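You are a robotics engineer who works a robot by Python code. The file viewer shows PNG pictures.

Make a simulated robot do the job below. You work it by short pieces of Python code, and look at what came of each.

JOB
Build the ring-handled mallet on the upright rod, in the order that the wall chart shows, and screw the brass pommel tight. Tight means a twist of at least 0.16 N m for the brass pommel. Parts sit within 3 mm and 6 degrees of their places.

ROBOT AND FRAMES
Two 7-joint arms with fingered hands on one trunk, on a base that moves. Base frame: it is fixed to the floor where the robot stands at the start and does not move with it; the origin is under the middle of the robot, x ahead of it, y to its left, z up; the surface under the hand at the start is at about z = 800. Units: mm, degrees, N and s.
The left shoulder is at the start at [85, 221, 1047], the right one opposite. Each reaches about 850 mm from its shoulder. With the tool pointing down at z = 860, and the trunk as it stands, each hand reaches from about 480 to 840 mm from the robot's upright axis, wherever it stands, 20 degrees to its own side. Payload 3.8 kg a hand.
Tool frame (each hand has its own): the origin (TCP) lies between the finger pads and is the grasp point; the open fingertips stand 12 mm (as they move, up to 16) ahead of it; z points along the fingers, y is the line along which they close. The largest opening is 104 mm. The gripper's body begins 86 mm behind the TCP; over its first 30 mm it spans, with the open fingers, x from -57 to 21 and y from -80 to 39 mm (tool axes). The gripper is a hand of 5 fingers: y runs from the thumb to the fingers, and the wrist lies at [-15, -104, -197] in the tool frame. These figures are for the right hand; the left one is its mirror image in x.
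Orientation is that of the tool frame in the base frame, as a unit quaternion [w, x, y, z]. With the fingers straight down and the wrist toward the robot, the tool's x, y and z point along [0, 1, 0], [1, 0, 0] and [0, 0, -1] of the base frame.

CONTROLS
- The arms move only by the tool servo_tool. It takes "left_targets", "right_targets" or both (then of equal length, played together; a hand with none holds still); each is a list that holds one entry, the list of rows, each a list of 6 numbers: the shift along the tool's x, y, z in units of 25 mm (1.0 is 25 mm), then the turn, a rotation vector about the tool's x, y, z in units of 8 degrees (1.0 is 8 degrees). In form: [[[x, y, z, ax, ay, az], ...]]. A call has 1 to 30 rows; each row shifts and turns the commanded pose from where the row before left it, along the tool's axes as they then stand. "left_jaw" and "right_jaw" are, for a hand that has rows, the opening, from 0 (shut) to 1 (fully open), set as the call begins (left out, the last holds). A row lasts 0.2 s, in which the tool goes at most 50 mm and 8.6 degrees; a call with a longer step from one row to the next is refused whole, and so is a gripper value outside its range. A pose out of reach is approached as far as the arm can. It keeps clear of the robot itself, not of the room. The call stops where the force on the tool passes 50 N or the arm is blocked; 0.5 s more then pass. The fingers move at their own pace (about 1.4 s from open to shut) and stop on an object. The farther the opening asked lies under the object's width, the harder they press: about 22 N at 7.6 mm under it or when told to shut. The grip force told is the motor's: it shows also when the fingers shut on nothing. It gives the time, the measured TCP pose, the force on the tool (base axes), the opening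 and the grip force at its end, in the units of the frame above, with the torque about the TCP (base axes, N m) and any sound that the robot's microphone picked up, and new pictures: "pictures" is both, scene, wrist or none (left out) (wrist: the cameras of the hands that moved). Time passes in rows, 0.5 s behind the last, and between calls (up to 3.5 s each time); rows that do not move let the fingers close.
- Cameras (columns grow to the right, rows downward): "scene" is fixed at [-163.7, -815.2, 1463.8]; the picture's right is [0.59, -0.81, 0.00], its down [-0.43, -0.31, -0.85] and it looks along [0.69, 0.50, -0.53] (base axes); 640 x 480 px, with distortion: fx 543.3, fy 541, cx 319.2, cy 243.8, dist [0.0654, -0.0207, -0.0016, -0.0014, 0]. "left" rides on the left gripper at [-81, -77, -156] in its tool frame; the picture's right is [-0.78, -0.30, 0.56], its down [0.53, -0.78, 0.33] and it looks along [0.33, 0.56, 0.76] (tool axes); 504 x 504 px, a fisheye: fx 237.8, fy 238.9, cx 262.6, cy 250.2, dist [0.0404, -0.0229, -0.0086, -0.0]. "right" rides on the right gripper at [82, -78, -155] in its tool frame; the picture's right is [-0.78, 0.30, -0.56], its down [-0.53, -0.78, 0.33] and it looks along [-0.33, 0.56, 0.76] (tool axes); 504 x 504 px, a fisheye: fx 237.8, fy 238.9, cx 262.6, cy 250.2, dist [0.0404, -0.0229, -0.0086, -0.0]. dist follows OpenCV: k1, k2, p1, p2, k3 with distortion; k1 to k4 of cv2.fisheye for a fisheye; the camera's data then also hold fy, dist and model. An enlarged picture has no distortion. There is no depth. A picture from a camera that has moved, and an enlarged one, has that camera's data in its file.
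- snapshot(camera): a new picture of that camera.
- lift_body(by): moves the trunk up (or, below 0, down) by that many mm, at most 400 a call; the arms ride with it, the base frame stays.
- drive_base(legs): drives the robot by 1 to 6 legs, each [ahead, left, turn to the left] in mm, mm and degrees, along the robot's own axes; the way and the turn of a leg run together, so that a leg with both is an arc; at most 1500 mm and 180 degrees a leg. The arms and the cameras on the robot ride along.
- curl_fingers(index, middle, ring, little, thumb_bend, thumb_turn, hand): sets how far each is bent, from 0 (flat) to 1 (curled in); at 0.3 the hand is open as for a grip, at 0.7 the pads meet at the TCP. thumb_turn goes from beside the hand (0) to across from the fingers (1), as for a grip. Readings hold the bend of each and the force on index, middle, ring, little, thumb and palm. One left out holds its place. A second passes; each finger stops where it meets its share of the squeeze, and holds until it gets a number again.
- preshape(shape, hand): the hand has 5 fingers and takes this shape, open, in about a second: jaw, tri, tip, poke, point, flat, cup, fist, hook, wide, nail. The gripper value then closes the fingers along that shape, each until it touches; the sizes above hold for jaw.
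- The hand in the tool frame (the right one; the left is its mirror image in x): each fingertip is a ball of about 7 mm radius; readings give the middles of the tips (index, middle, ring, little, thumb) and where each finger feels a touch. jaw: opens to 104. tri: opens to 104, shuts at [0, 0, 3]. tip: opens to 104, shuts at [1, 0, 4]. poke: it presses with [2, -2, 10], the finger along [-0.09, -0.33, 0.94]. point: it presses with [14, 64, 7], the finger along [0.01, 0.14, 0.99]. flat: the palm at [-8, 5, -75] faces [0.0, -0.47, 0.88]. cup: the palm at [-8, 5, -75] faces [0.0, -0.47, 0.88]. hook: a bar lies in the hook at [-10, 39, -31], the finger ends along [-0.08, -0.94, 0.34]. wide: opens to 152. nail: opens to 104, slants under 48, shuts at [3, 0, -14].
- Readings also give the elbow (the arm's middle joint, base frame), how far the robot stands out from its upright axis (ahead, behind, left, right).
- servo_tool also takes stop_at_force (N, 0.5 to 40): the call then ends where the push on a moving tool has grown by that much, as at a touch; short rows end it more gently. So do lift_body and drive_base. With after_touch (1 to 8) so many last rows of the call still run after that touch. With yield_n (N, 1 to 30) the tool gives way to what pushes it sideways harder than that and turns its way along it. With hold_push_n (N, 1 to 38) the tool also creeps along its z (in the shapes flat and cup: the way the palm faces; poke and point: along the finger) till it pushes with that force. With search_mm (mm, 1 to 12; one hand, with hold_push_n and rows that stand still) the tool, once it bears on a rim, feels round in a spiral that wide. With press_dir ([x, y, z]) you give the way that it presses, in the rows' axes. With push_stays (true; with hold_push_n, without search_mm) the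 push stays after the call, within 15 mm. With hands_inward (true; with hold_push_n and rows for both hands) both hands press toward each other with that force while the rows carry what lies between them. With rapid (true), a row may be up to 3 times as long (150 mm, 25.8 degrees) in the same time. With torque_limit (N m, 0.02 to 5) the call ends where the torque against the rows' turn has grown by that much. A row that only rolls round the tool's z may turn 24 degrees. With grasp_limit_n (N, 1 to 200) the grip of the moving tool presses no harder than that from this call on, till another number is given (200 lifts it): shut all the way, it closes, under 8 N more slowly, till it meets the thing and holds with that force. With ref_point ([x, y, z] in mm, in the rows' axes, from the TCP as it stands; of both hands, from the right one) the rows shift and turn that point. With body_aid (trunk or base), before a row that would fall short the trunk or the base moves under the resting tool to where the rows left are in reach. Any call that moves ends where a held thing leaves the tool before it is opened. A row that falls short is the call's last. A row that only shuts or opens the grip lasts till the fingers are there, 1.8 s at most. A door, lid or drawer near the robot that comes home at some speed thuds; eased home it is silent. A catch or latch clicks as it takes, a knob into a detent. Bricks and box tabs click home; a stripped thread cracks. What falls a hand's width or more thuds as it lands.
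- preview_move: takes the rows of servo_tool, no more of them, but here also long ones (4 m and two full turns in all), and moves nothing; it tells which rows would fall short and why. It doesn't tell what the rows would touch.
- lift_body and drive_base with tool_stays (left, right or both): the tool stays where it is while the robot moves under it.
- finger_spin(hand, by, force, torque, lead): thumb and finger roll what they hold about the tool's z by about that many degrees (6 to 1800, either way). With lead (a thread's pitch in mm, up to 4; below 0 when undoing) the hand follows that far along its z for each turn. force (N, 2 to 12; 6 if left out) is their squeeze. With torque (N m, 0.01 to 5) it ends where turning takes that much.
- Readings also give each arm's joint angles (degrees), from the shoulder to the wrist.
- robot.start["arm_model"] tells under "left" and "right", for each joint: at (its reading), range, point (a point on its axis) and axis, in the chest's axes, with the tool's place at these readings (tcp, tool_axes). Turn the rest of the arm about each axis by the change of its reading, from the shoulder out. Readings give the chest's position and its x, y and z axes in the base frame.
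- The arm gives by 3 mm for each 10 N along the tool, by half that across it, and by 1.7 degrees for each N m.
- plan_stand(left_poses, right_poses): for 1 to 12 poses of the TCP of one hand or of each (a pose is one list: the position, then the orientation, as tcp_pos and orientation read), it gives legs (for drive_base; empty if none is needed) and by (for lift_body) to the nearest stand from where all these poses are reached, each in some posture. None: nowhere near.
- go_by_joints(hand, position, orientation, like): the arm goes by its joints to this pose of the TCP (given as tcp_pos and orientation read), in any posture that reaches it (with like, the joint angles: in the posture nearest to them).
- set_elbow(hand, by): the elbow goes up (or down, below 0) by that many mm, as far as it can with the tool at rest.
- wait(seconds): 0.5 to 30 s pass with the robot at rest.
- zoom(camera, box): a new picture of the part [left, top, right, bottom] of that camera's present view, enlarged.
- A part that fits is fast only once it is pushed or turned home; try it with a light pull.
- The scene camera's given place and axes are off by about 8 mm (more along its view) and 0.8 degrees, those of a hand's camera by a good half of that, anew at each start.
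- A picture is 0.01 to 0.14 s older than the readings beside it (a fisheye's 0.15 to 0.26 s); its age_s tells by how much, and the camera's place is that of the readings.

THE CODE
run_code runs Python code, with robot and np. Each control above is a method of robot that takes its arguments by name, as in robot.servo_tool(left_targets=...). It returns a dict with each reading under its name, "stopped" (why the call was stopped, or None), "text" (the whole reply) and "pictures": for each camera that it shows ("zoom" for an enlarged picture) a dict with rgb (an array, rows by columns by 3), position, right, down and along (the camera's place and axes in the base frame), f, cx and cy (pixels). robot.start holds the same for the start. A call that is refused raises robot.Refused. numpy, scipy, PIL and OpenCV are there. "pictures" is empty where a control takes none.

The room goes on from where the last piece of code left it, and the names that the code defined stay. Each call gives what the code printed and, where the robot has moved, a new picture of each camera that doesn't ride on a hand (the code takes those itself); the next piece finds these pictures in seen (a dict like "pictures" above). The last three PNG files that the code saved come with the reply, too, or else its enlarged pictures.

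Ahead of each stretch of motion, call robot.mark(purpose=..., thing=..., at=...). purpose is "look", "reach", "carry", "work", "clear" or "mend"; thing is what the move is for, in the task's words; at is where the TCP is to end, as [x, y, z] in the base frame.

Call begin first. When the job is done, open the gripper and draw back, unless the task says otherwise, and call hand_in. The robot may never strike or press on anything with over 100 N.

Request:
begin()

```text
The code runs in /workdir/runs/start0.
time: 0.0
left_tcp_pos: [496.9, -34.3, 1197.0]
left_orientation: [0.0, 0.707, 0.707, 0.0]
left_contact_force: [-0.4, -0.7, 0.9]
left_wrist_torque: [-0.02, -0.03, -0.01]
left_gripper_width: 103.7
left_gripper_force: 0.0
left_shape: jaw
left_bend: [0.3, 0.3, 0.3, 0.3, 0.3, 0.97]
left_finger forces: [0.1, 0.0, 0.1, 0.0, 0.0, 0.1]
left_fingertips: [[-5.9, 58.2, 2.3], [11.0, 59.3, 3.5], [28.0, 60.3, -0.3], [43.5, 57.0, -18.3], [-0.6, -59.2, 2.0]]
left_joint angles: [131.9, 7.7, -59.6, 77.1, 72.1, -115.2, 62.6]
left_elbow: [341.1, 233.2, 1194.9]
right_tcp_pos: [420.0, -433.9, 1162.4]
right_orientation: [0.0, 0.707, 0.707, 0.0]
right_contact_force: [-0.3, -0.5, 0.6]
right_wrist_torque: [-0.02, -0.02, -0.03]
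right_gripper_width: 103.9
right_gripper_force: 0.1
right_shape: jaw
right_bend: [0.3, 0.3, 0.3, 0.3, 0.3, 0.97]
right_finger forces: [0.0, 0.0, 0.0, 0.0, 0.2, 0.1]
right_fingertips: [[5.8, 57.5, 3.9], [-11.4, 58.4, 3.5], [-27.7, 58.7, 0.1], [-43.4, 56.9, -18.2], [-0.2, -59.1, 2.5]]
right_joint angles: [106.0, 77.2, -30.0, 98.5, 85.6, -115.2, 16.2]
right_elbow: [164.9, -503.2, 1074.8]
trunk travel left (down, up): [-137.0, 319.0]
robot x, y, heading: [-0.0, 0.4, -0.2]
stands out: [572.0, 316.0, 310.0, 568.0]
chest position: [47.6, -0.4, 1058.8]
chest axes: [[0.9648, 0.0, -0.2631], [0.0, 1.0, 0.0001], [0.2631, -0.0001, 0.9648]]
at 0 s; pictures: scene
```

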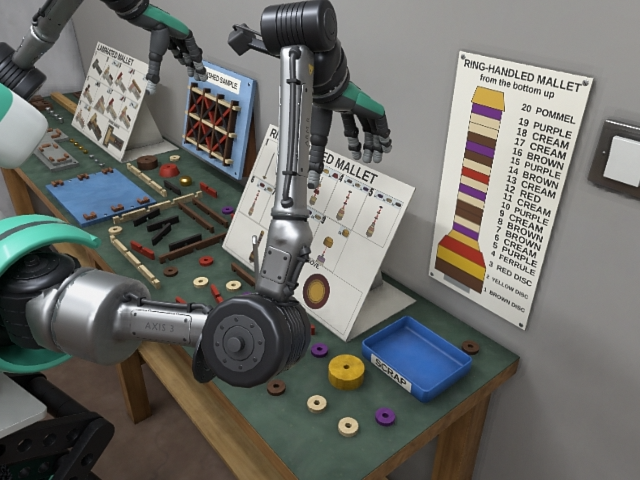

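```python
import PIL.Image as I, json
print(robot.start.keys())
def sv(p,name): I.fromarray(p['rgb']).save(name)
r=robot.zoom(camera='scene',box=[420,40,620,340]); sv(r['pictures']['zoom'],'z1.png'); print({k:v for k,v in r['pictures']['zoom'].items() if k!='rgb'}, r['pictures']['zoom']['rgb'].shape)
r=robot.snapshot(camera='left'); sv(r['pictures']['left'],'l.png'); print({k:v for k,v in r['pictures']['left'].items() if k!='rgb'})
r=robot.snapshot(camera='right'); sv(r['pictures']['right'],'r.png')
print(robot.start['arm_model'])
```

```text
dict_keys(['stopped', 'text', 'time', 'left_tcp_pos', 'left_orientation', 'left_contact_force', 'left_wrist_torque', 'left_gripper_width', 'left_gripper_force', 'left_shape', 'left_bend', 'left_finger forces', 'left_fingertips', 'left_joint angles', 'left_elbow', 'right_tcp_pos', 'right_orientation', 'right_contact_force', 'right_wrist_torque', 'right_gripper_width', 'right_gripper_force', 'right_shape', 'right_bend', 'right_finger forces', 'right_fingertips', 'right_joint angles', 'right_elbow', 'trunk travel left (down, up)', 'robot x, y, heading', 'stands out', 'chest position', 'chest axes', 'pictures', 'arm_model'])
{'position': array([-163.7, -815.2, 1463.8]), 'right': array([ 0.587 , -0.8096,  0.    ]), 'down': array([-0.4257, -0.3087, -0.8506]), 'along': array([ 0.6886,  0.4993, -0.5258]), 'f': 873.4, 'cx': 119.6, 'cy': 324.9, 'age_s': 0.027} (480, 640, 3)
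{'position': array([ 419.1, -115.6, 1353.6]), 'right': array([-0.2951, -0.7763, -0.557 ]), 'down': array([-0.7779,  0.5338, -0.3317]), 'along': array([ 0.5548,  0.3354, -0.7613]), 'f': 237.8, 'cx': 262.6, 'cy': 250.2, 'fy': 238.9, 'dist': array([ 0.0404, -0.0229, -0.0086, -0.    ]), 'model': 'fisheye', 'age_s': 0.202}
{'left': {'at': [131.94, 7.74, -59.63, 77.14, 72.05, -115.17, 62.59], 'range': [[-66.0, 170.0], [-23.0, 147.0], [-147.0, 147.0], [2.0, 144.0], [-164.0, 164.0], [-115.0, 115.0], [-172.0, 172.0]], 'point': [[39.6, 152.2, 0.2], [39.6, 221.2, 0.2], [104.2, 233.0, 58.2], [247.4, 235.3, 207.0], [261.7, 160.5, 285.1], [243.6, -18.7, 416.6], [287.1, -18.7, 382.9]], 'axis': [[0.0, -1.0, 0.0001], [-0.6686, 0.0001, 0.7436], [-0.7369, -0.1348, -0.6625], [0.6275, -0.5011, -0.596], [0.0813, 0.8034, -0.5898], [-0.5434, -0.4604, -0.702], [-0.7908, 0.0001, 0.6121]], 'slides': [False, False, False, False, False, False, False], 'tcp': [396.3, -33.7, 253.8], 'tool_axes': [[0.0, 1.0, -0.0001], [0.9647, 0.0, 0.2632], [0.2632, -0.0001, -0.9647]]}, 'right': {'at': [105.97, 77.22, -29.96, 98.47, 85.62, -115.17, 16.22], 'range': [[-66.0, 170.0], [-23.0, 147.0], [-147.0, 147.0], [2.0, 144.0], [-164.0, 164.0], [-115.0, 115.0], [-172.0, 172.0]], 'point': [[39.6, -152.0, 0.2], [39.6, -221.0, 0.2], [58.3, -306.4, 5.6], [108.5, -502.5, 46.6], [136.3, -504.0, 152.1], [180.0, -447.6, 363.4], [223.4, -447.6, 329.7]], 'axis': [[0.0, -1.0, 0.0001], [0.2754, -0.0001, -0.9613], [0.2127, -0.9752, 0.061], [-0.9498, -0.1916, 0.2474], [0.1958, 0.253, 0.9474], [0.1709, -0.9602, 0.2211], [0.7907, -0.0002, -0.6122]], 'slides': [False, False, False, False, False, False, False], 'tcp': [332.6, -432.6, 200.6], 'tool_axes': [[0.0001, 1.0, -0.0002], [0.9648, 0.0, 0.2631], [0.2631, -0.0003, -0.9648]]}}
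at 0 s; pictures: z1.png, l.png, r.png
```

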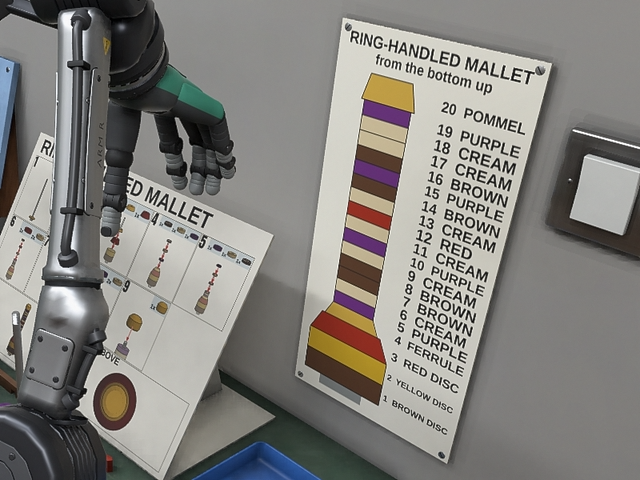

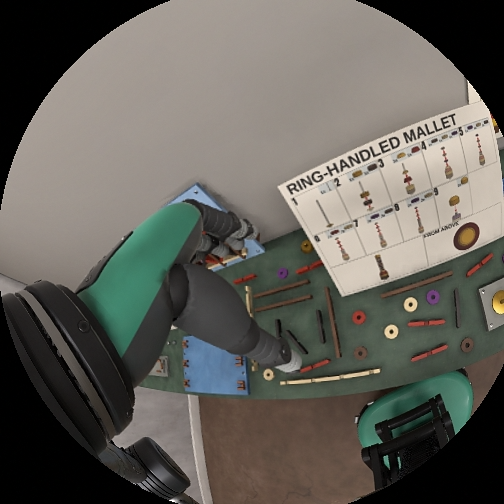

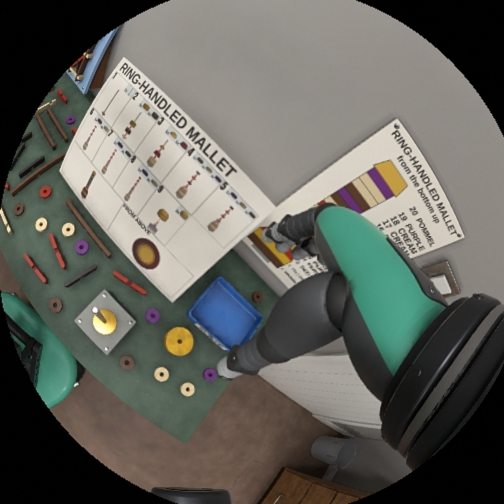

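```python
Z={}
def zm(cam,box,name):
    r=robot.zoom(camera=cam,box=box); p=r['pictures']['zoom']; Z[name]=p; sv(p,name+'.png'); return p
zm('scene',[420,170,560,320],'a1')
zm('left',[270,100,504,310],'a2')
zm('right',[50,50,290,310],'a3')
print({k:v for k,v in Z['a2'].items() if k!='rgb'}, Z['a2']['rgb'].shape)
```

```text
{'position': array([ 419.1, -115.6, 1353.6]), 'right': array([-0.2951, -0.7763, -0.557 ]), 'down': array([-0.7779,  0.5338, -0.3317]), 'along': array([ 0.5548,  0.3354, -0.7613]), 'f': 197.5, 'cx': 80.3, 'cy': 423.4, 'age_s': 0.202} (504, 504, 3)
at 0 s; pictures: a1.png, a2.png, a3.png
```

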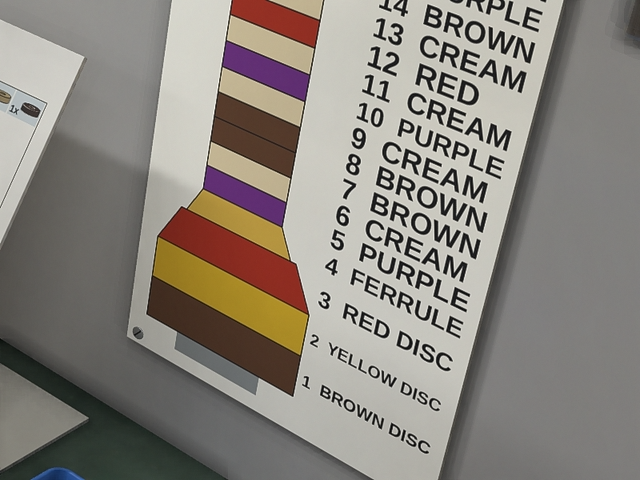

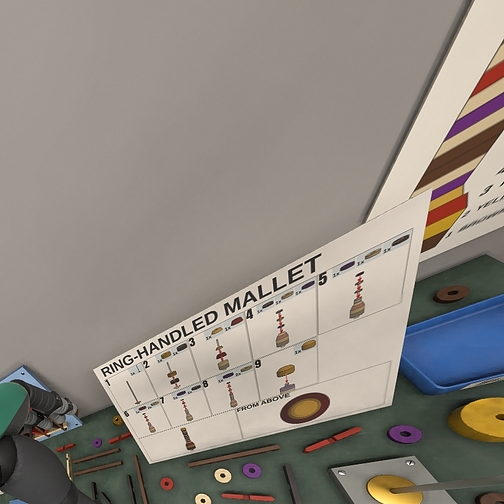

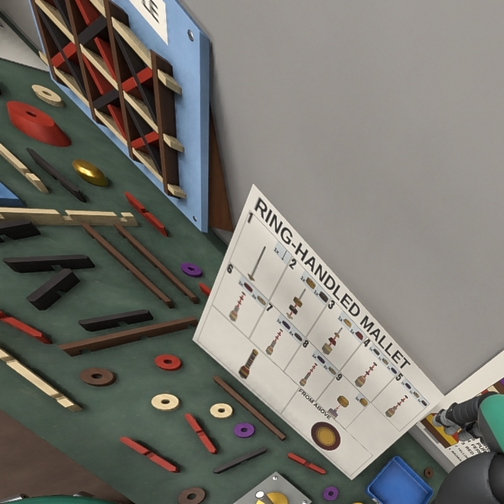

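```python
zm('scene',[110,130,250,235],'b1')
zm('scene',[140,220,280,325],'b2')
zm('scene',[250,310,490,460],'b3')
```

```text
at 0 s; pictures: b1.png, b2.png, b3.png
```

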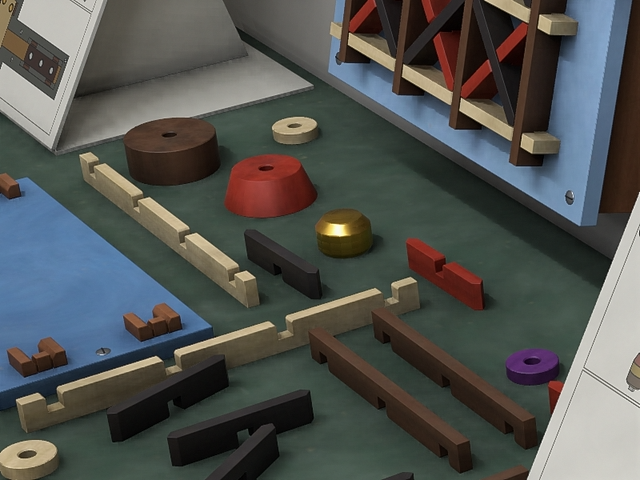

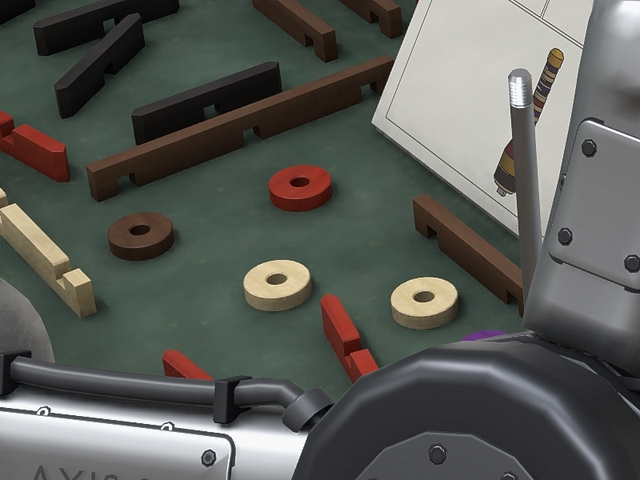

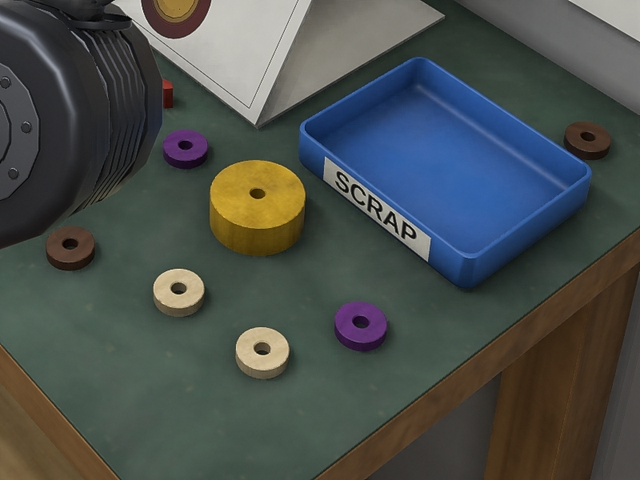

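```python
zm('right',[65,280,145,360],'c1')
zm('right',[110,280,270,420],'c2')
zm('right',[90,90,210,210],'c3')
```

```text
at 0 s; pictures: c1.png, c2.png, c3.png
```

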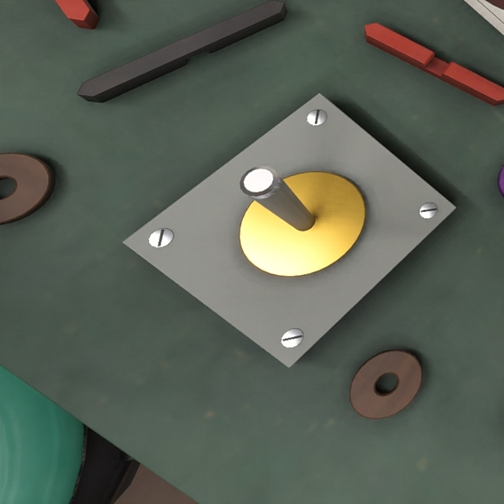

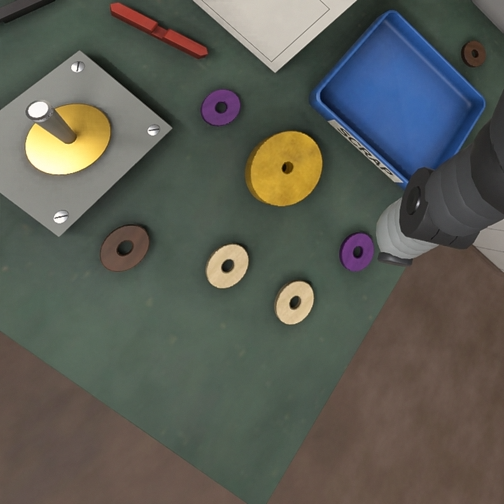

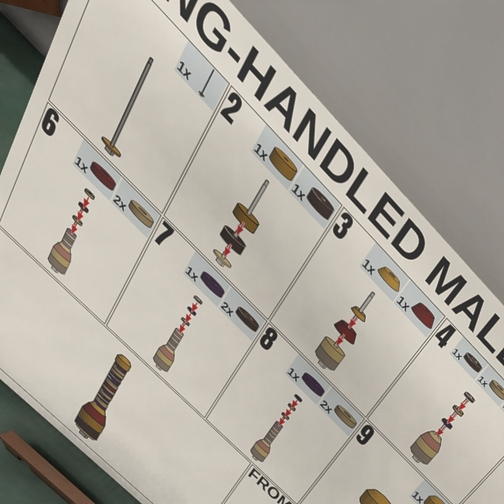

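```python
zm('left',[270,225,340,295],'d1')
zm('left',[240,270,380,400],'d2')
zm('scene',[0,90,140,195],'d3')
```

```text
at 0 s; pictures: d1.png, d2.png, d3.png
```

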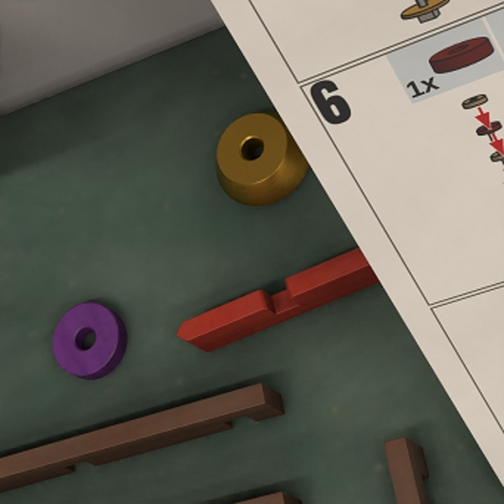

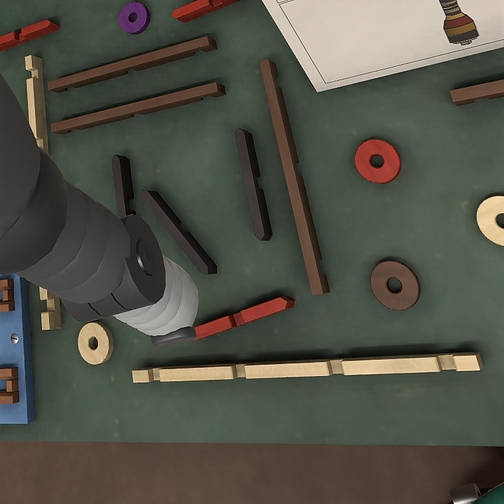

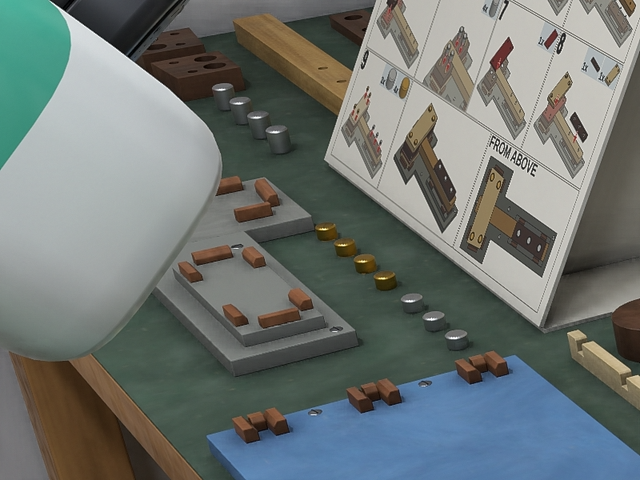

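```python
import cv2
from scipy.spatial.transform import Rotation as Rot
from scipy.optimize import least_squares
np.set_printoptions(precision=1,suppress=True,linewidth=160)
def camR(p): return np.array([p['right'],p['down'],p['along']]).T
def ray(p,u,v):
    if p.get('model')=='fisheye':
        K=np.array([[p['f'],0,p['cx']],[0,p['fy'],p['cy']],[0,0,1.]])
        x=cv2.fisheye.undistortPoints(np.array([[[u,v]]],float),K,np.array(p['dist'],float))[0,0]
    elif 'dist' in p:
        K=np.array([[p['f'],0,p['cx']],[0,p['fy'],p['cy']],[0,0,1.]])
        x=cv2.undistortPoints(np.array([[[u,v]]],float),K,np.array(p['dist'],float))[0,0]
    else: x=np.array([(u-p['cx'])/p['f'],(v-p['cy'])/p['f']])
    d=camR(p)@np.array([x[0],x[1],1.]); return np.array(p['position'],float),d/np.linalg.norm(d)
def onz(p,u,v,z):
    o,d=ray(p,u,v); return o+d*(z-o[2])/d[2]
def proj(p,X):
    X=np.atleast_2d(X).astype(float); c=(X-p['position'])@camR(p)
    if p.get('model')=='fisheye':
        r=np.hypot(c[:,0],c[:,1]); th=np.arctan2(r,c[:,2]); k=p['dist']
        td=th*(1+k[0]*th**2+k[1]*th**4+k[2]*th**6+k[3]*th**8)
        return np.c_[p['f']*td*c[:,0]/r+p['cx'],p['fy']*td*c[:,1]/r+p['cy']]
    if 'dist' in p:
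        K=np.array([[p['f'],0,p['cx']],[0,p['fy'],p['cy']],[0,0,1.]])
        return cv2.projectPoints(c,np.zeros(3),np.zeros(3),K,np.array(p['dist'],float))[0][:,0]
    return np.c_[p['f']*c[:,0]/c[:,2]+p['cx'],p['f']*c[:,1]/c[:,2]+p['cy']]
def tri(*obs):
    A=np.zeros((3,3));b=np.zeros(3);rs=[]
    for p,u,v in obs:
        o,d=ray(p,u,v);M=np.eye(3)-np.outer(d,d);A+=M;b+=M@o;rs.append((o,M))
    X=np.linalg.solve(A,b); return X,[round(float(np.linalg.norm(M@(X-o))),1) for o,M in rs]
print('red ring',tri((Z['b2'],300,182),(Z['d2'],377,160),(Z['a3'],168,362)))
print('red ring hand',tri((Z['d2'],377,160),(Z['a3'],168,362)))
print('brown ring L',tri((Z['b2'],140,230),(Z['d2'],395,285),(Z['a3'],98,376)))
print('purple far',tri((Z['b1'],533,361),(Z['d1'],87,339),(Z['a3'],191,269)))
print('cream board',tri((Z['b1'],27,455),(Z['d2'],93,343)))
print('rod top',tri((Z['b2'],519,73),(Z['c1'],258,180)))
print('yellow',tri((Z['b3'],257,193),(Z['c2'],288,167)))
for n,a,b in [('brownR',(70,243),(125,247)),('purR1',(185,145),(221,107)),('cr1',(179,288),(227,266)),('cr2',(262,348),(295,302)),('purR2',(361,322),(358,252)),('brown far',(588,136),(474,53))]:
    print(n,tri((Z['b3'],*a),(Z['c2'],*b)))
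print('red disc',tri((Z['b1'],265,168),(Z['a3'],37,114)))
print('cream far',tri((Z['b1'],295,126),(Z['a3'],47,94)))
print('pommel',tri((Z['b1'],344,216),(Z['a3'],91,168)))
print('brown disc',onz(Z['b1'],170,134,825))
print('ferrule',onz(Z['d1'],252,148,815))
print({k:v for k,v in robot.start['pictures']['scene'].items() if k!='rgb'})
```

```text
red ring (array([506.5, -30.6, 806. ]), [7.9, 9.5, 3.5])
red ring hand (array([505.7, -38.8, 823.8]), [4.5, 4.5])
brown ring L (array([433.1,   0.1, 805.3]), [7.4, 8.7, 3.8])
purple far (array([708.4,  99.4, 806.2]), [8.5, 8.8, 3.6])
cream board (array([475.3, 245.9, 797.9]), [6.5, 6.5])
rod top (array([ 356.7, -315.6, 1036.2]), [0.3, 0.3])
yellow (array([ 396. , -467.6,  818.9]), [2.7, 2.7])
brownR (array([ 307.2, -389.6,  802.1]), [1.7, 1.7])
purR1 (array([ 419.7, -395.4,  801.4]), [2.5, 2.5])
cr1 (array([ 317.1, -464.2,  802.8]), [1.5, 1.5])
cr2 (array([ 309.2, -528.2,  803.6]), [2.0, 2.0])
purR2 (array([ 358.1, -564. ,  803.9]), [2.4, 2.4])
brown far (array([ 583.5, -607.7,  804.1]), [3.8, 3.8])
red disc (array([840.5, 493.4, 769.5]), [2.2, 2.2])
cream far (array([904.1, 537.5, 769.2]), [0.4, 0.4])
pommel (array([791.1, 355.3, 789.2]), [2.9, 2.9])
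brown disc [761.5 485.4 825. ]
ferrule [742.8  -2.4 815. ]
{'position': array([-163.7, -815.2, 1463.8]), 'right': array([ 0.6, -0.8,  0. ]), 'down': array([-0.4, -0.3, -0.9]), 'along': array([ 0.7,  0.5, -0.5]), 'f': 543.3, 'cx': 319.2, 'cy': 243.8, 'fy': 541.0, 'dist': array([ 0.1, -0. , -0. , -0. ,  0. ]), 'model': 'radial', 'age_s': 0.027}
at 0 s; pictures: none, as the robot has not moved
```

```python
CAM0={}
for c in ['scene','left','right']:
    CAM0[c]=robot.snapshot(camera=c)['pictures'][c]
def ortho(p,x0,x1,y0,y1,z,s=1.0):
    xs=np.arange(x1,x0,-1/s); ys=np.arange(y1,y0,-1/s)
    Xg,Yg=np.meshgrid(xs,ys,indexing='ij')
    uv=proj(p,np.c_[Xg.ravel(),Yg.ravel(),np.full(Xg.size,z)]).astype(np.float32)
    return cv2.remap(p['rgb'],uv[:,0].reshape(Xg.shape),uv[:,1].reshape(Xg.shape),cv2.INTER_CUBIC)
def grid(im,x1,y1,s,step=100):
    im=im.copy(); h,w=im.shape[:2]
    for x in range(-2000,2000,step):
        r=int((x1-x)*s)
        if 0<=r<h: cv2.line(im,(0,r),(w,r),(255,255,0),1); cv2.putText(im,str(x),(2,r-2),0,0.4,(255,255,0),1)
    for y in range(-2000,2000,step):
        c=int((y1-y)*s)
        if 0<=c<w: cv2.line(im,(c,0),(c,h),(255,255,0),1); cv2.putText(im,str(y),(c+2,12),0,0.4,(255,255,0),1)
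    return im
for c in CAM0:
    I.fromarray(grid(ortho(CAM0[c],100,1050,-750,750,797,0.8),1050,750,0.8)).save('o_'+c+'.png')
```

```text
at 0 s; pictures: o_scene.png, o_left.png, o_right.png
```

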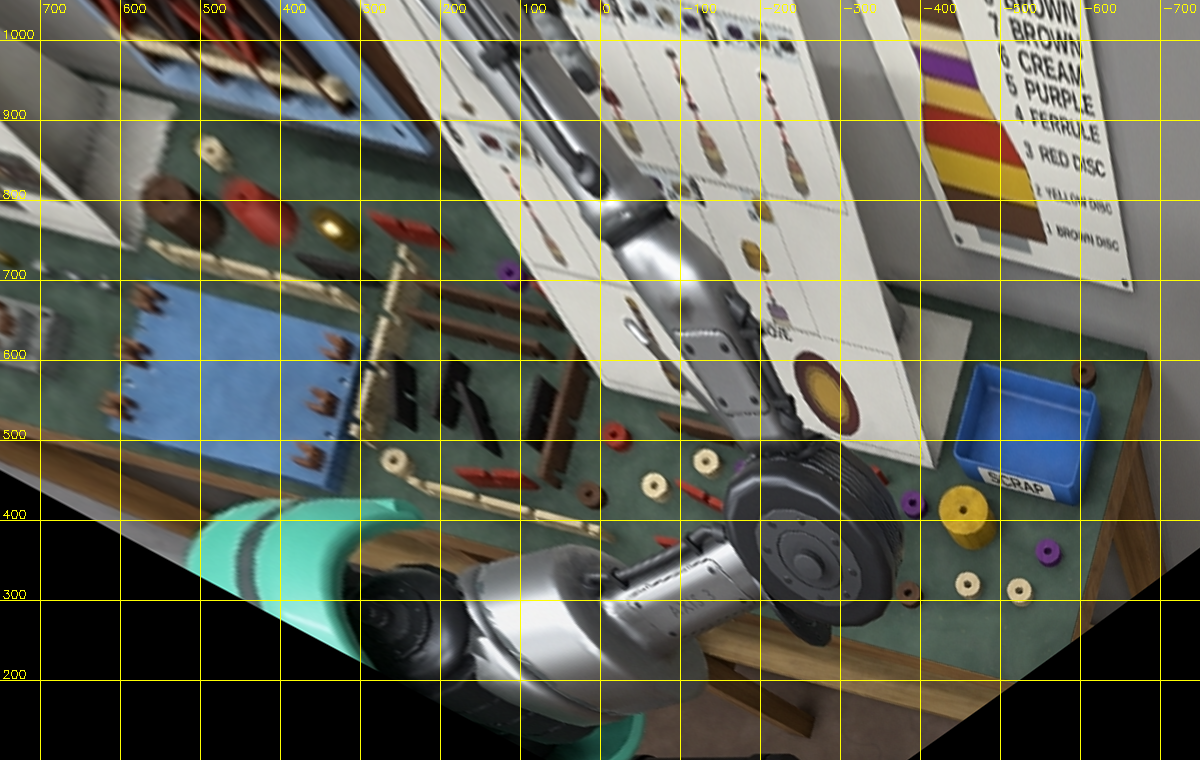

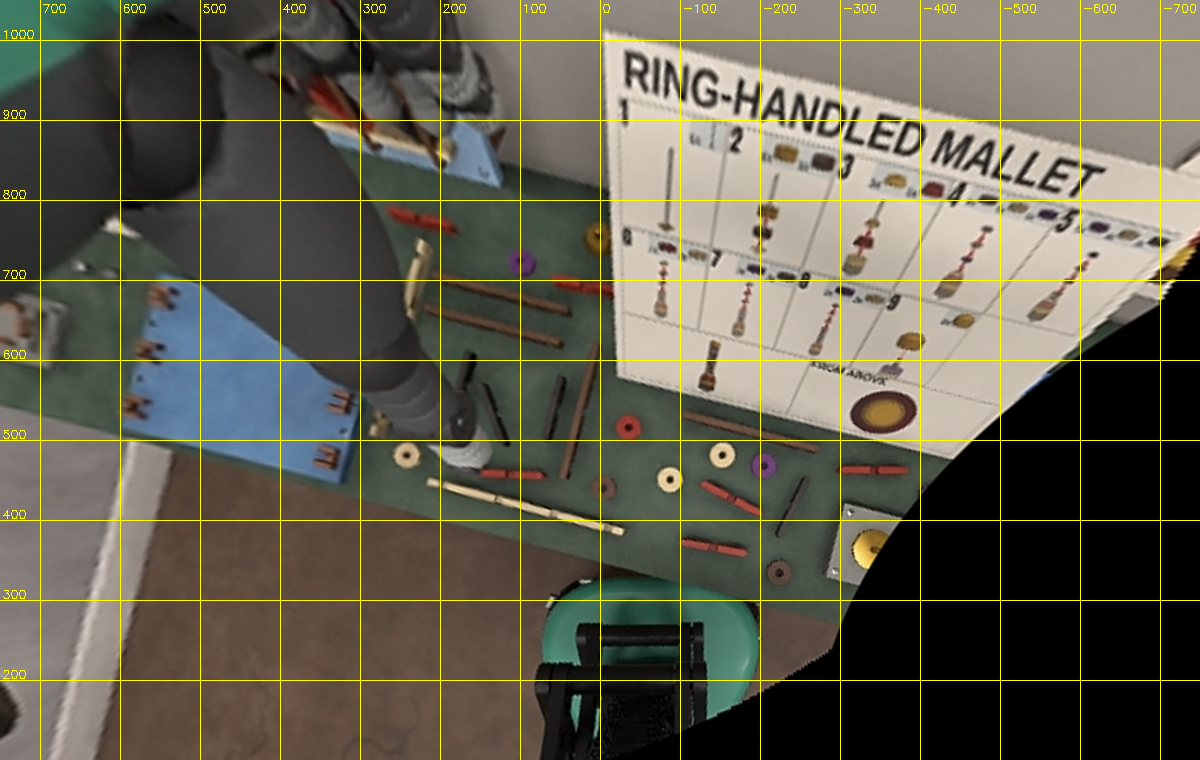

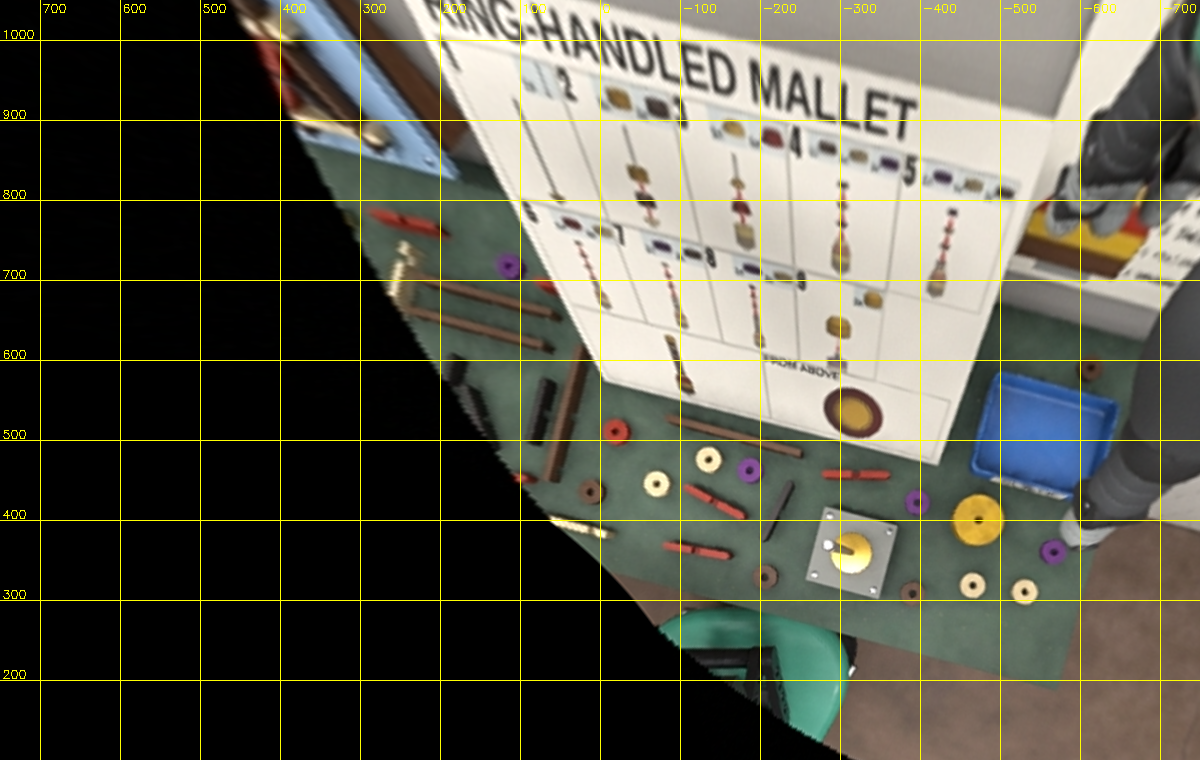

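```python
from scipy import ndimage as ndi
from scipy.optimize import minimize
def zoomat(cam,pc,X,rad=30,minw=None):
    a=np.linspace(0,2*np.pi,16); pts=np.array(X)+rad*np.c_[np.cos(a),np.sin(a),0*a]
    pts=np.r_[pts,[np.array(X)+[0,0,rad*0.6]],[np.array(X)-[0,0,rad*0.6]]]
    uv=proj(pc,pts); lo=uv.min(0); hi=uv.max(0); c=(lo+hi)/2
    W,H=(640,480) if cam=='scene' else (504,504)
    w=max(hi[0]-lo[0],(hi[1]-lo[1])*W/H,minw or W/7.); h=w*H/W
    c[0]=np.clip(c[0],w/2,W-w/2); c[1]=np.clip(c[1],h/2,H-h/2)
    box=[int(c[0]-w/2),int(c[1]-h/2),int(c[0]+w/2),int(c[1]+h/2)]
    p=robot.zoom(camera=cam,box=box)['pictures']['zoom']; p['cam']=cam; return p
def rect(p,X,half,s):
    return ortho(p,X[0]-half,X[0]+half,X[1]-half,X[1]+half,X[2],s)
def fitcirc(p,X,ro,rh,search=6,s=6,freer=True,wh=1.0):
    half=ro+search+5
    im=rect(p,X,half,s); f=np.sqrt(im.astype(float)+4)
    gy=ndi.gaussian_filter(f,(1.3,1.3,0),order=(1,0,0)); gx=ndi.gaussian_filter(f,(1.3,1.3,0),order=(0,1,0))
    a=np.linspace(0,2*np.pi,90,endpoint=False); ca,sa=np.cos(a),np.sin(a)
    def sc(cx,cy,r):
        cx=np.atleast_1d(cx)[:,None];cy=np.atleast_1d(cy)[:,None]
        co=[cy+r*s*sa,cx+r*s*ca]
        g=sum((ndi.map_coordinates(gx[...,k],co,order=1)*ca+ndi.map_coordinates(gy[...,k],co,order=1)*sa)**2 for k in range(3))
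        return (g**0.3).mean(1)
    c0=half*s; d=np.arange(-search*s,search*s+1,2); CX,CY=np.meshgrid(c0+d,c0+d)
    tot=sc(CX.ravel(),CY.ravel(),ro)+(wh*sc(CX.ravel(),CY.ravel(),rh) if rh else 0)
    i=tot.argmax(); x0=np.array([CX.ravel()[i],CY.ravel()[i],ro*s,(rh or 1)*s])
    def F(q):
        r1,r2=(q[2]/s,q[3]/s) if freer else (ro,rh)
        return -(sc(q[0],q[1],r1)[0]+(wh*sc(q[0],q[1],r2)[0] if rh else 0))
    q=minimize(F,x0,method='Nelder-Mead',options=dict(initial_simplex=np.r_[[x0],x0+1.5*np.eye(4)],xatol=0.05,fatol=1e-4)).x
    if not freer: q[2:]=x0[2:]
    P=np.array([X[0]+half-q[1]/s,X[1]+half-q[0]/s,X[2]])
    vis=im.copy()
    for r in ([q[2],q[3]] if rh else [q[2]]):
        for k in range(0,90,3): cv2.circle(vis,(int(round(q[0]+r*ca[k])),int(round(q[1]+r*sa[k]))),1,(0,255,255),-1)
    return P,q[2]/s,q[3]/s,vis
def sheet(ims,name,cols=6,size=200,labels=None):
    rows=(len(ims)+cols-1)//cols; S=np.zeros((rows*size,cols*size,3),np.uint8)
    for i,m in enumerate(ims):
        t=cv2.resize(m,(size,size),interpolation=cv2.INTER_AREA)
        if labels: cv2.putText(t,labels[i],(2,12),0,0.42,(255,255,255),1)
        S[i//cols*size:(i//cols+1)*size,i%cols*size:(i%cols+1)*size]=t
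    I.fromarray(S).save(name)
# first guesses on z=803 per camera
G={'red':{'scene':(508,-19),'left':(510,-35),'right':(506,-20)},
   'brL':{'scene':(432,10),'left':(436,-4),'right':(432,9)},
   'crA':{'scene':(441,-68),'left':(446,-87),'right':(443,-72)},
   'crB':{'scene':(471,-133),'left':(478,-153),'right':(472,-137)},
   'puM':{'left':(465,-204),'right':(460,-188)},
   'brM':{'left':(333,-223),'right':(328,-208)},
   'crBoard':{'scene':(471,255),'left':(479,241)},
   'puFar':{'scene':(708,110),'left':(718,97),'right':(713,111)},
   'brR':{'scene':(307,-388),'right':(307,-390)},
   'puR1':{'scene':(419,-394),'right':(419,-396)},
   'crR1':{'scene':(317,-463),'right':(317,-465)},
   'crR2':{'scene':(309,-527),'right':(309,-529)},
   'puR2':{'scene':(358,-562),'right':(358,-565)},
   'brFar':{'scene':(583,-605),'right':(585,-609)},
   'crFar':{'scene':(855,480)}}
OBS=[];ims=[];lab=[]
for n,g in G.items():
    for c,xy in g.items():
        X=[xy[0],xy[1],803]; p=zoomat(c,CAM0[c],X,30)
        P,r1,r2,v=fitcirc(p,X,15,4.5,search=8)
        OBS.append(dict(n=n,cam=c,p=p,P=P,r=r1,rh=r2)); ims.append(v); lab.append(n+' '+c); print(n,c,P,round(r1,2),round(r2,2))
sheet(ims,'s.png',cols=7,size=180,labels=lab)
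```

```text
red scene [501.  -25.6 803. ] 14.94 4.43
red left [513.5 -36.5 803. ] 15.05 4.66
red right [508.6 -23.1 803. ] 15.13 4.49
brL scene [427.8   5.3 803. ] 14.98 4.43
brL left [439.   -5.9 803. ] 14.9 4.83
brL right [434.4   7.4 803. ] 14.68 4.62
crA scene [437.9 -75.7 803. ] 15.03 4.47
crA left [449.5 -87.7 803. ] 15.23 4.53
crA right [444.5 -73.8 803. ] 15.3 4.27
crB scene [ 467.5 -139.6  803. ] 15.01 4.48
crB left [ 479.9 -152.3  803. ] 15.2 4.56
crB right [ 474.2 -138.9  803. ] 15.21 4.55
puM left [ 466.5 -203.3  803. ] 14.93 4.67
puM right [ 460.5 -189.9  803. ] 14.97 4.65
brM left [ 334.9 -222.4  803. ] 14.8 4.97
brM right [ 329.1 -208.3  803. ] 14.69 4.84
crBoard scene [468.5 245.8 803. ] 15.08 4.39
crBoard left [479.4 237.2 803. ] 15.17 4.6
puFar scene [701.  103.2 803. ] 14.93 4.35
puFar left [717.7  95.5 803. ] 15.07 4.68
puFar right [713.7 108.2 803. ] 15.17 4.3
brR scene [ 304.9 -389.5  803. ] 14.89 4.53
brR right [ 308.5 -390.3  803. ] 15.06 4.56
puR1 scene [ 416.2 -395.1  803. ] 14.85 4.51
puR1 right [ 421.2 -397.1  803. ] 14.95 4.61
crR1 scene [ 315.5 -463.2  803. ] 14.95 4.55
crR1 right [ 318.5 -465.7  803. ] 15.18 4.52
crR2 scene [ 307.9 -527.   803. ] 14.95 4.55
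crR2 right [ 310.6 -530.   803. ] 15.17 4.53
puR2 scene [ 356.6 -562.2  803. ] 14.83 4.54
puR2 right [ 360.  -565.9  803. ] 15.05 4.59
brFar scene [ 579.3 -606.1  803. ] 14.83 4.48
brFar right [ 587.6 -612.4  803. ] 15.13 4.68
crFar scene [852.7 473.3 803. ] 15.1 4.19
at 0 s; pictures: s.png
```

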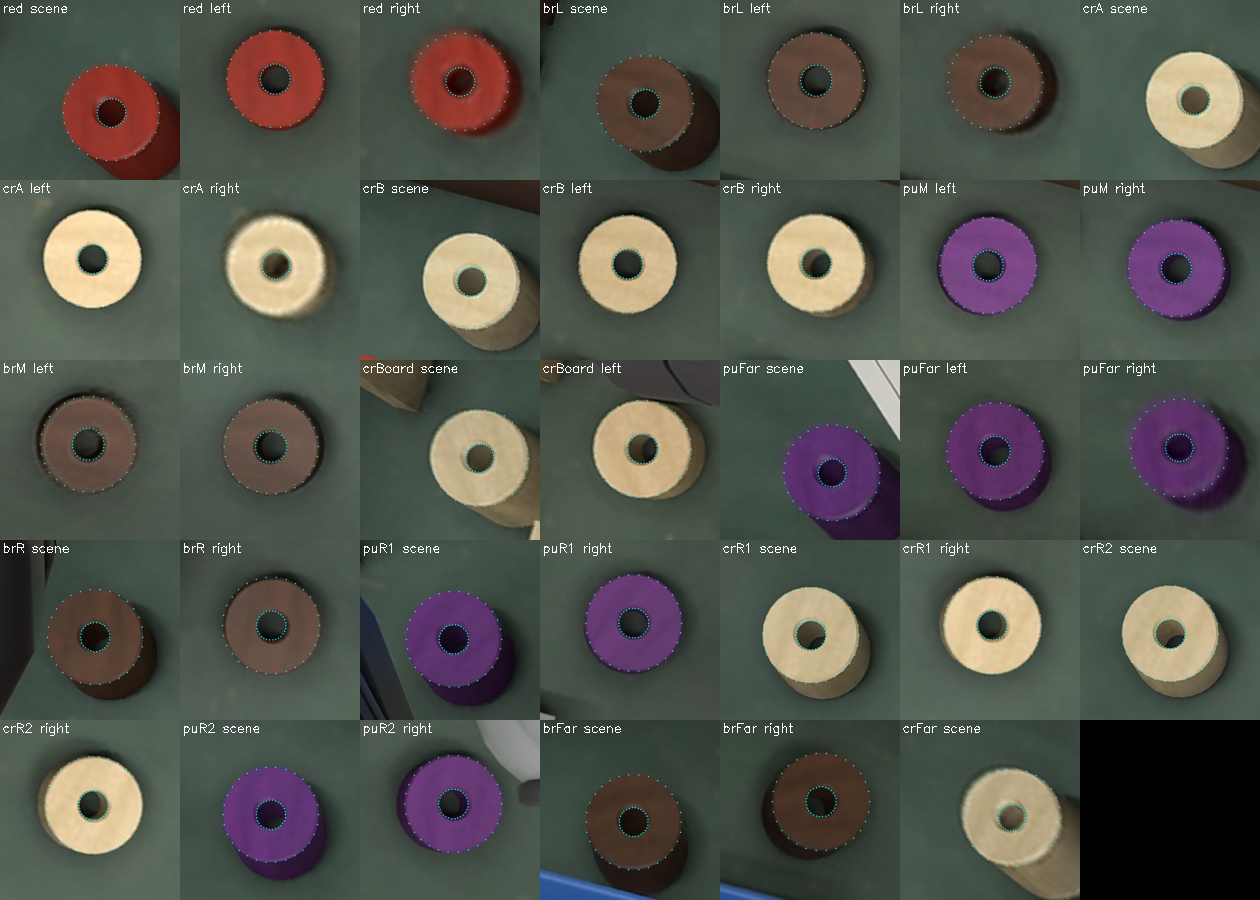

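```python
B=[]  # observations: name, cam, poseid, pos, R, dir(cam frame), sigma
def addobs(n,cam,pid,p,P=None,uv=None,sig=0.0007):
    R=camR(p); o=np.array(p['position'],float)
    d=(np.array(P)-o) if uv is None else ray(p,*uv)[1]
    d=np.linalg.solve(R,d); B.append(dict(n=n,cam=cam,pid=(cam,pid),o=o,R=Rot.from_matrix(R).as_matrix(),d=d/np.linalg.norm(d),sig=sig))
for o in OBS: addobs(o['n'],o['cam'],0,o['p'],P=o['P'])
ims=[];lab=[]
for n,c,X,ro,rh in [('yellow','scene',(394,-467,820),31,4.5),('yellow','right',(397,-468,820),31,4.5),
   ('brown','scene',(768,490,820),31,4.5),('redD','scene',(762,414,820),23,4.5),('ferr','left',(745,-2,812),15,4.5),('pom','scene',(755,325,815),10,0),
   ('flange','right',(358,-314,812),25,0),('rodtop','right',(357,-315.5,1036),3.5,0),('rodtop','scene',(357,-315.5,1036),3.5,0)]:
    p=zoomat(c,CAM0[c],X,ro+18); Z[n+c]=p
    P,r1,r2,v=fitcirc(p,X,ro,rh,search=10); print(n,c,P,round(r1,2),round(r2,2)); ims.append(v); lab.append(n+c)
    Z[n+c+'P']=P
for n in ['brownscene','redDscene','pomscene','ferrleft','rodtopscene','rodtopright']:
    m=Z[n]['rgb']; ims.append(m[:,80:560] if m.shape[1]==640 else m); lab.append(n)
sheet(ims,'s.png',cols=5,size=260,labels=lab)
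```

```text
yellow scene [ 392.4 -467.3  820. ] 31.37 4.53
yellow right [ 397.6 -469.   820. ] 29.77 4.58
brown scene [767.7 494.9 820. ] 29.47 4.31
redD scene [768.7 401.1 820. ] 21.68 4.26
ferr left [744.5  -1.6 812. ] 14.73 4.6
pom scene [754.3 315.8 815. ] 11.68 1.7
flange right [ 358.7 -316.   812. ] 24.32 1.65
rodtop right [ 356.4 -315.6 1036. ] 3.43 1.95
rodtop scene [ 356.9 -325.4 1036. ] 3.76 1.03
at 0 s; pictures: s.png
```

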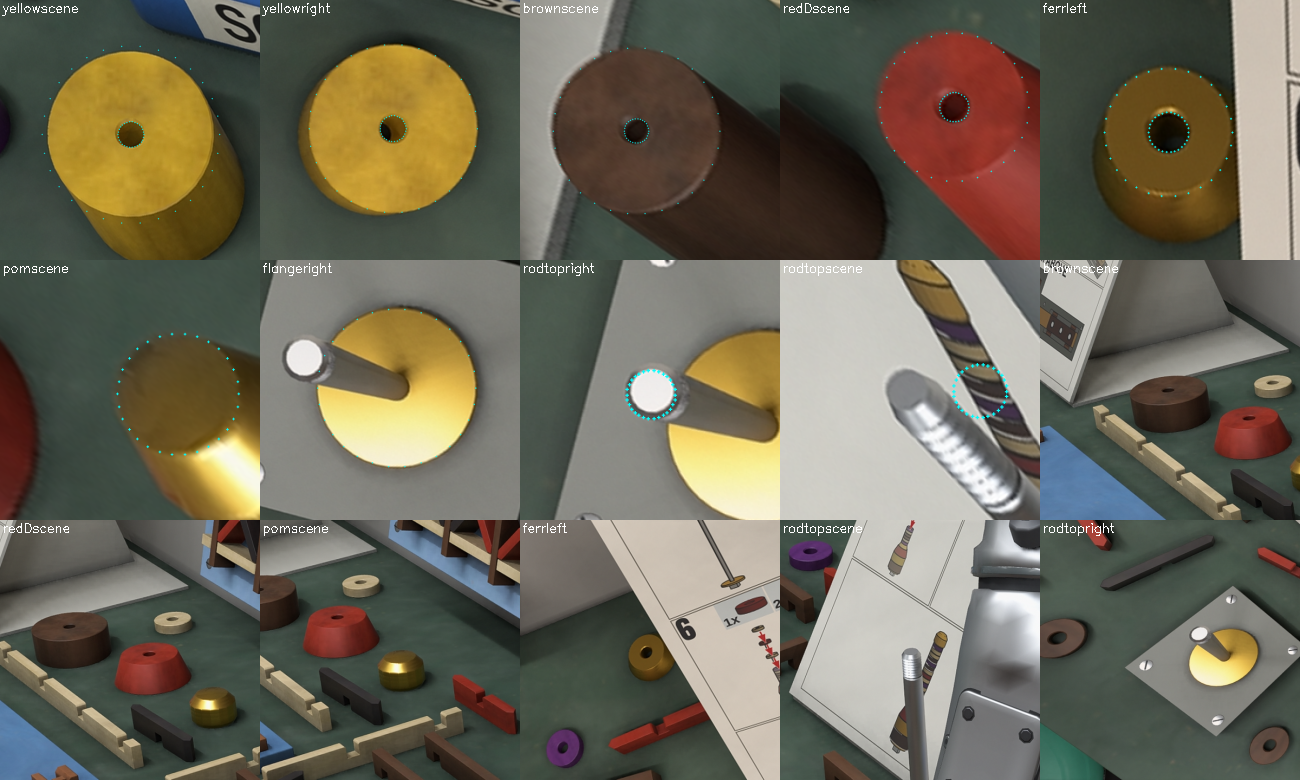

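```python
for n,c in [('yellow','scene'),('yellow','right'),('rodtop','right')]: addobs(n,c,0,Z[n+c],P=Z[n+c+'P'])
p=Z['rodtopscene']; P,r1,r2,v=fitcirc(p,(356.5,-315.3,1036),3,0,search=1.5,freer=False); print(P); addobs('rodtop','scene',0,p,P=P)
RINGS=list(G.keys())
SIG={'scene':(8,0.8),'left':(4.5,0.45),'right':(4.5,0.45)}
CAL={c:np.zeros(6) for c in SIG}; PT={}; EXTRA=[]
def ba(verbose=True,pnoise=(0.4,0.08)):
    global ZR,PC
    names=sorted({b['n'] for b in B}); pids=sorted({b['pid'] for b in B if b['cam']!='scene'},key=str); cams=list(SIG)
    x0=[*np.concatenate([CAL[c] for c in cams]),globals().get('ZR',803.)]+[0.]*(6*len(pids))
    for n in names:
        if n not in PT:
            bs=[b for b in B if b['n']==n]
            if n in RINGS or len(bs)<2:
                b=bs[0]; d=b['R']@b['d']; PT[n]=b['o']+d*(803-b['o'][2])/d[2]
            else:
                A=np.zeros((3,3));y=np.zeros(3)
                for b in bs: d=b['R']@b['d'];M=np.eye(3)-np.outer(d,d);A+=M;y+=M@b['o']
                PT[n]=np.linalg.solve(A,y)
        x0+=list(PT[n])
    k0=19+6*len(pids)
    ci=np.array([cams.index(b['cam']) for b in B]); pi=np.array([pids.index(b['pid']) if b['cam']!='scene' else -1 for b in B]); ni=np.array([names.index(b['n']) for b in B])
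    O=np.array([b['o'] for b in B]);RR=np.array([b['R'] for b in B]);D=np.array([b['d'] for b in B]);S=np.array([b['sig'] for b in B])
    ri=[names.index(n) for n in names if n in RINGS]
    def f(x,full=True):
        C=x[:18].reshape(3,6); PP=np.r_[x[19:k0].reshape(-1,6),np.zeros((1,6))]; X=x[k0:].reshape(-1,3)
        c=C[ci]+PP[pi]; v=np.einsum('nji,nj->ni',RR,X[ni]-O)-c[:,:3]
        v=Rot.from_rotvec(np.radians(c[:,3:])).inv().apply(v); dist=np.linalg.norm(v,axis=1); e=v/dist[:,None]-D
        if not full: return e*dist[:,None]
        r=[(e/S[:,None]).ravel()]
        for i,cn in enumerate(cams): r+= [C[i,:3]/(SIG[cn][0]*.7),C[i,3:]/(SIG[cn][1]*.7)]
        r+=[(PP[:-1,:3]/pnoise[0]).ravel(),(PP[:-1,3:]/pnoise[1]).ravel(),(X[ri,2]-x[18])/0.1]
        for fn in EXTRA: r.append(np.atleast_1d(fn(dict(zip(names,X)),x[18])))
        return np.concatenate(r)
    s=least_squares(f,np.array(x0),loss='soft_l1',f_scale=2.0); x=s.x
    for i,cn in enumerate(cams): CAL[cn]=x[6*i:6*i+6]
    ZR=x[18]; PC={p:x[19+6*i:25+6*i] for i,p in enumerate(pids)}
    for i,n in enumerate(names): PT[n]=x[k0+3*i:k0+3*i+3]
    e=np.linalg.norm(f(x,False),axis=1); cov=np.linalg.pinv(s.jac.T@s.jac); sd=np.sqrt(np.diag(cov))
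    if verbose:
        for i,cn in enumerate(cams): print(cn,np.round(CAL[cn],2).tolist(),'sd',np.round(sd[6*i:6*i+6],2).tolist())
        print('ring top z',round(ZR,2),'+-',round(sd[18],2),'rms',round(np.sqrt((e**2).mean()),2),'worst',[(B[i]['n'],B[i]['pid'],round(e[i],2)) for i in np.argsort(-e)[:4]])
        if verbose>1:
            for i,n in enumerate(names): print(n,PT[n],sd[k0+3*i:k0+3*i+3])
def cor(p,cam=None):
    cam=cam or p['cam']; q=dict(p); R=Rot.from_matrix(camR(p)).as_matrix(); c=CAL[cam]
    q['position']=np.array(p['position'])+R@c[:3]; R2=R@Rot.from_rotvec(np.radians(c[3:])).as_matrix()
    q['right'],q['down'],q['along']=R2.T; q['cam']=cam; return q
ba(2)
```

```text
[ 357.1 -314.9 1036. ]
scene [-1.16, -5.3, 0.2, 0.16, 0.39, -0.2] sd [3.67, 3.94, 5.17, 0.15, 0.2, 0.17]
left [-0.69, 5.2, -0.01, -0.15, 0.06, 0.33] sd [2.74, 3.32, 2.52, 0.26, 0.23, 0.25]
right [3.78, 0.06, 3.06, -0.1, -0.19, -0.13] sd [2.75, 2.42, 2.51, 0.19, 0.19, 0.2]
ring top z 813.01 +- 4.74 rms 0.2 worst [('brR', ('scene', 0), np.float64(0.52)), ('crBoard', ('scene', 0), np.float64(0.49)), ('rodtop', ('scene', 0), np.float64(0.47)), ('brFar', ('scene', 0), np.float64(0.41))]
brFar [ 583.4 -609.6  813. ] [3.9 3.6 4.7]
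brL [432.5  -3.1 813. ] [3.4 4.  4.7]
brM [ 329.7 -214.7  813. ] [3.  3.  4.7]
brR [ 309.8 -393.3  813. ] [2.9 2.8 4.7]
crA [442.5 -83.  813. ] [3.3 3.5 4.7]
crB [ 471.9 -146.5  813. ] [3.3 3.3 4.7]
crBoard [473.  235.3 813. ] [3.9 5.9 4.7]
crFar [857.3 461.7 813. ] [6.9 8.5 4.7]
crR1 [ 319.9 -467.   813. ] [2.9 2.9 4.7]
crR2 [ 312.2 -530.2  813. ] [3.  3.1 4.7]
puFar [705.3  95.  813. ] [4.9 4.9 4.7]
puM [ 458.6 -196.5  813. ] [3.2 3.1 4.7]
puR1 [ 420.4 -399.6  813. ] [3.1 2.8 4.7]
puR2 [ 360.7 -565.2  813. ] [3.  3.2 4.7]
red [505.2 -33.3 813. ] [3.6 3.8 4.7]
rodtop [ 357.5 -320.8 1046.3] [2.6 2.6 3.5]
yellow [ 397.5 -470.3  828.8] [3.  2.9 4.7]
at 0 s; pictures: none, as the robot has not moved
```

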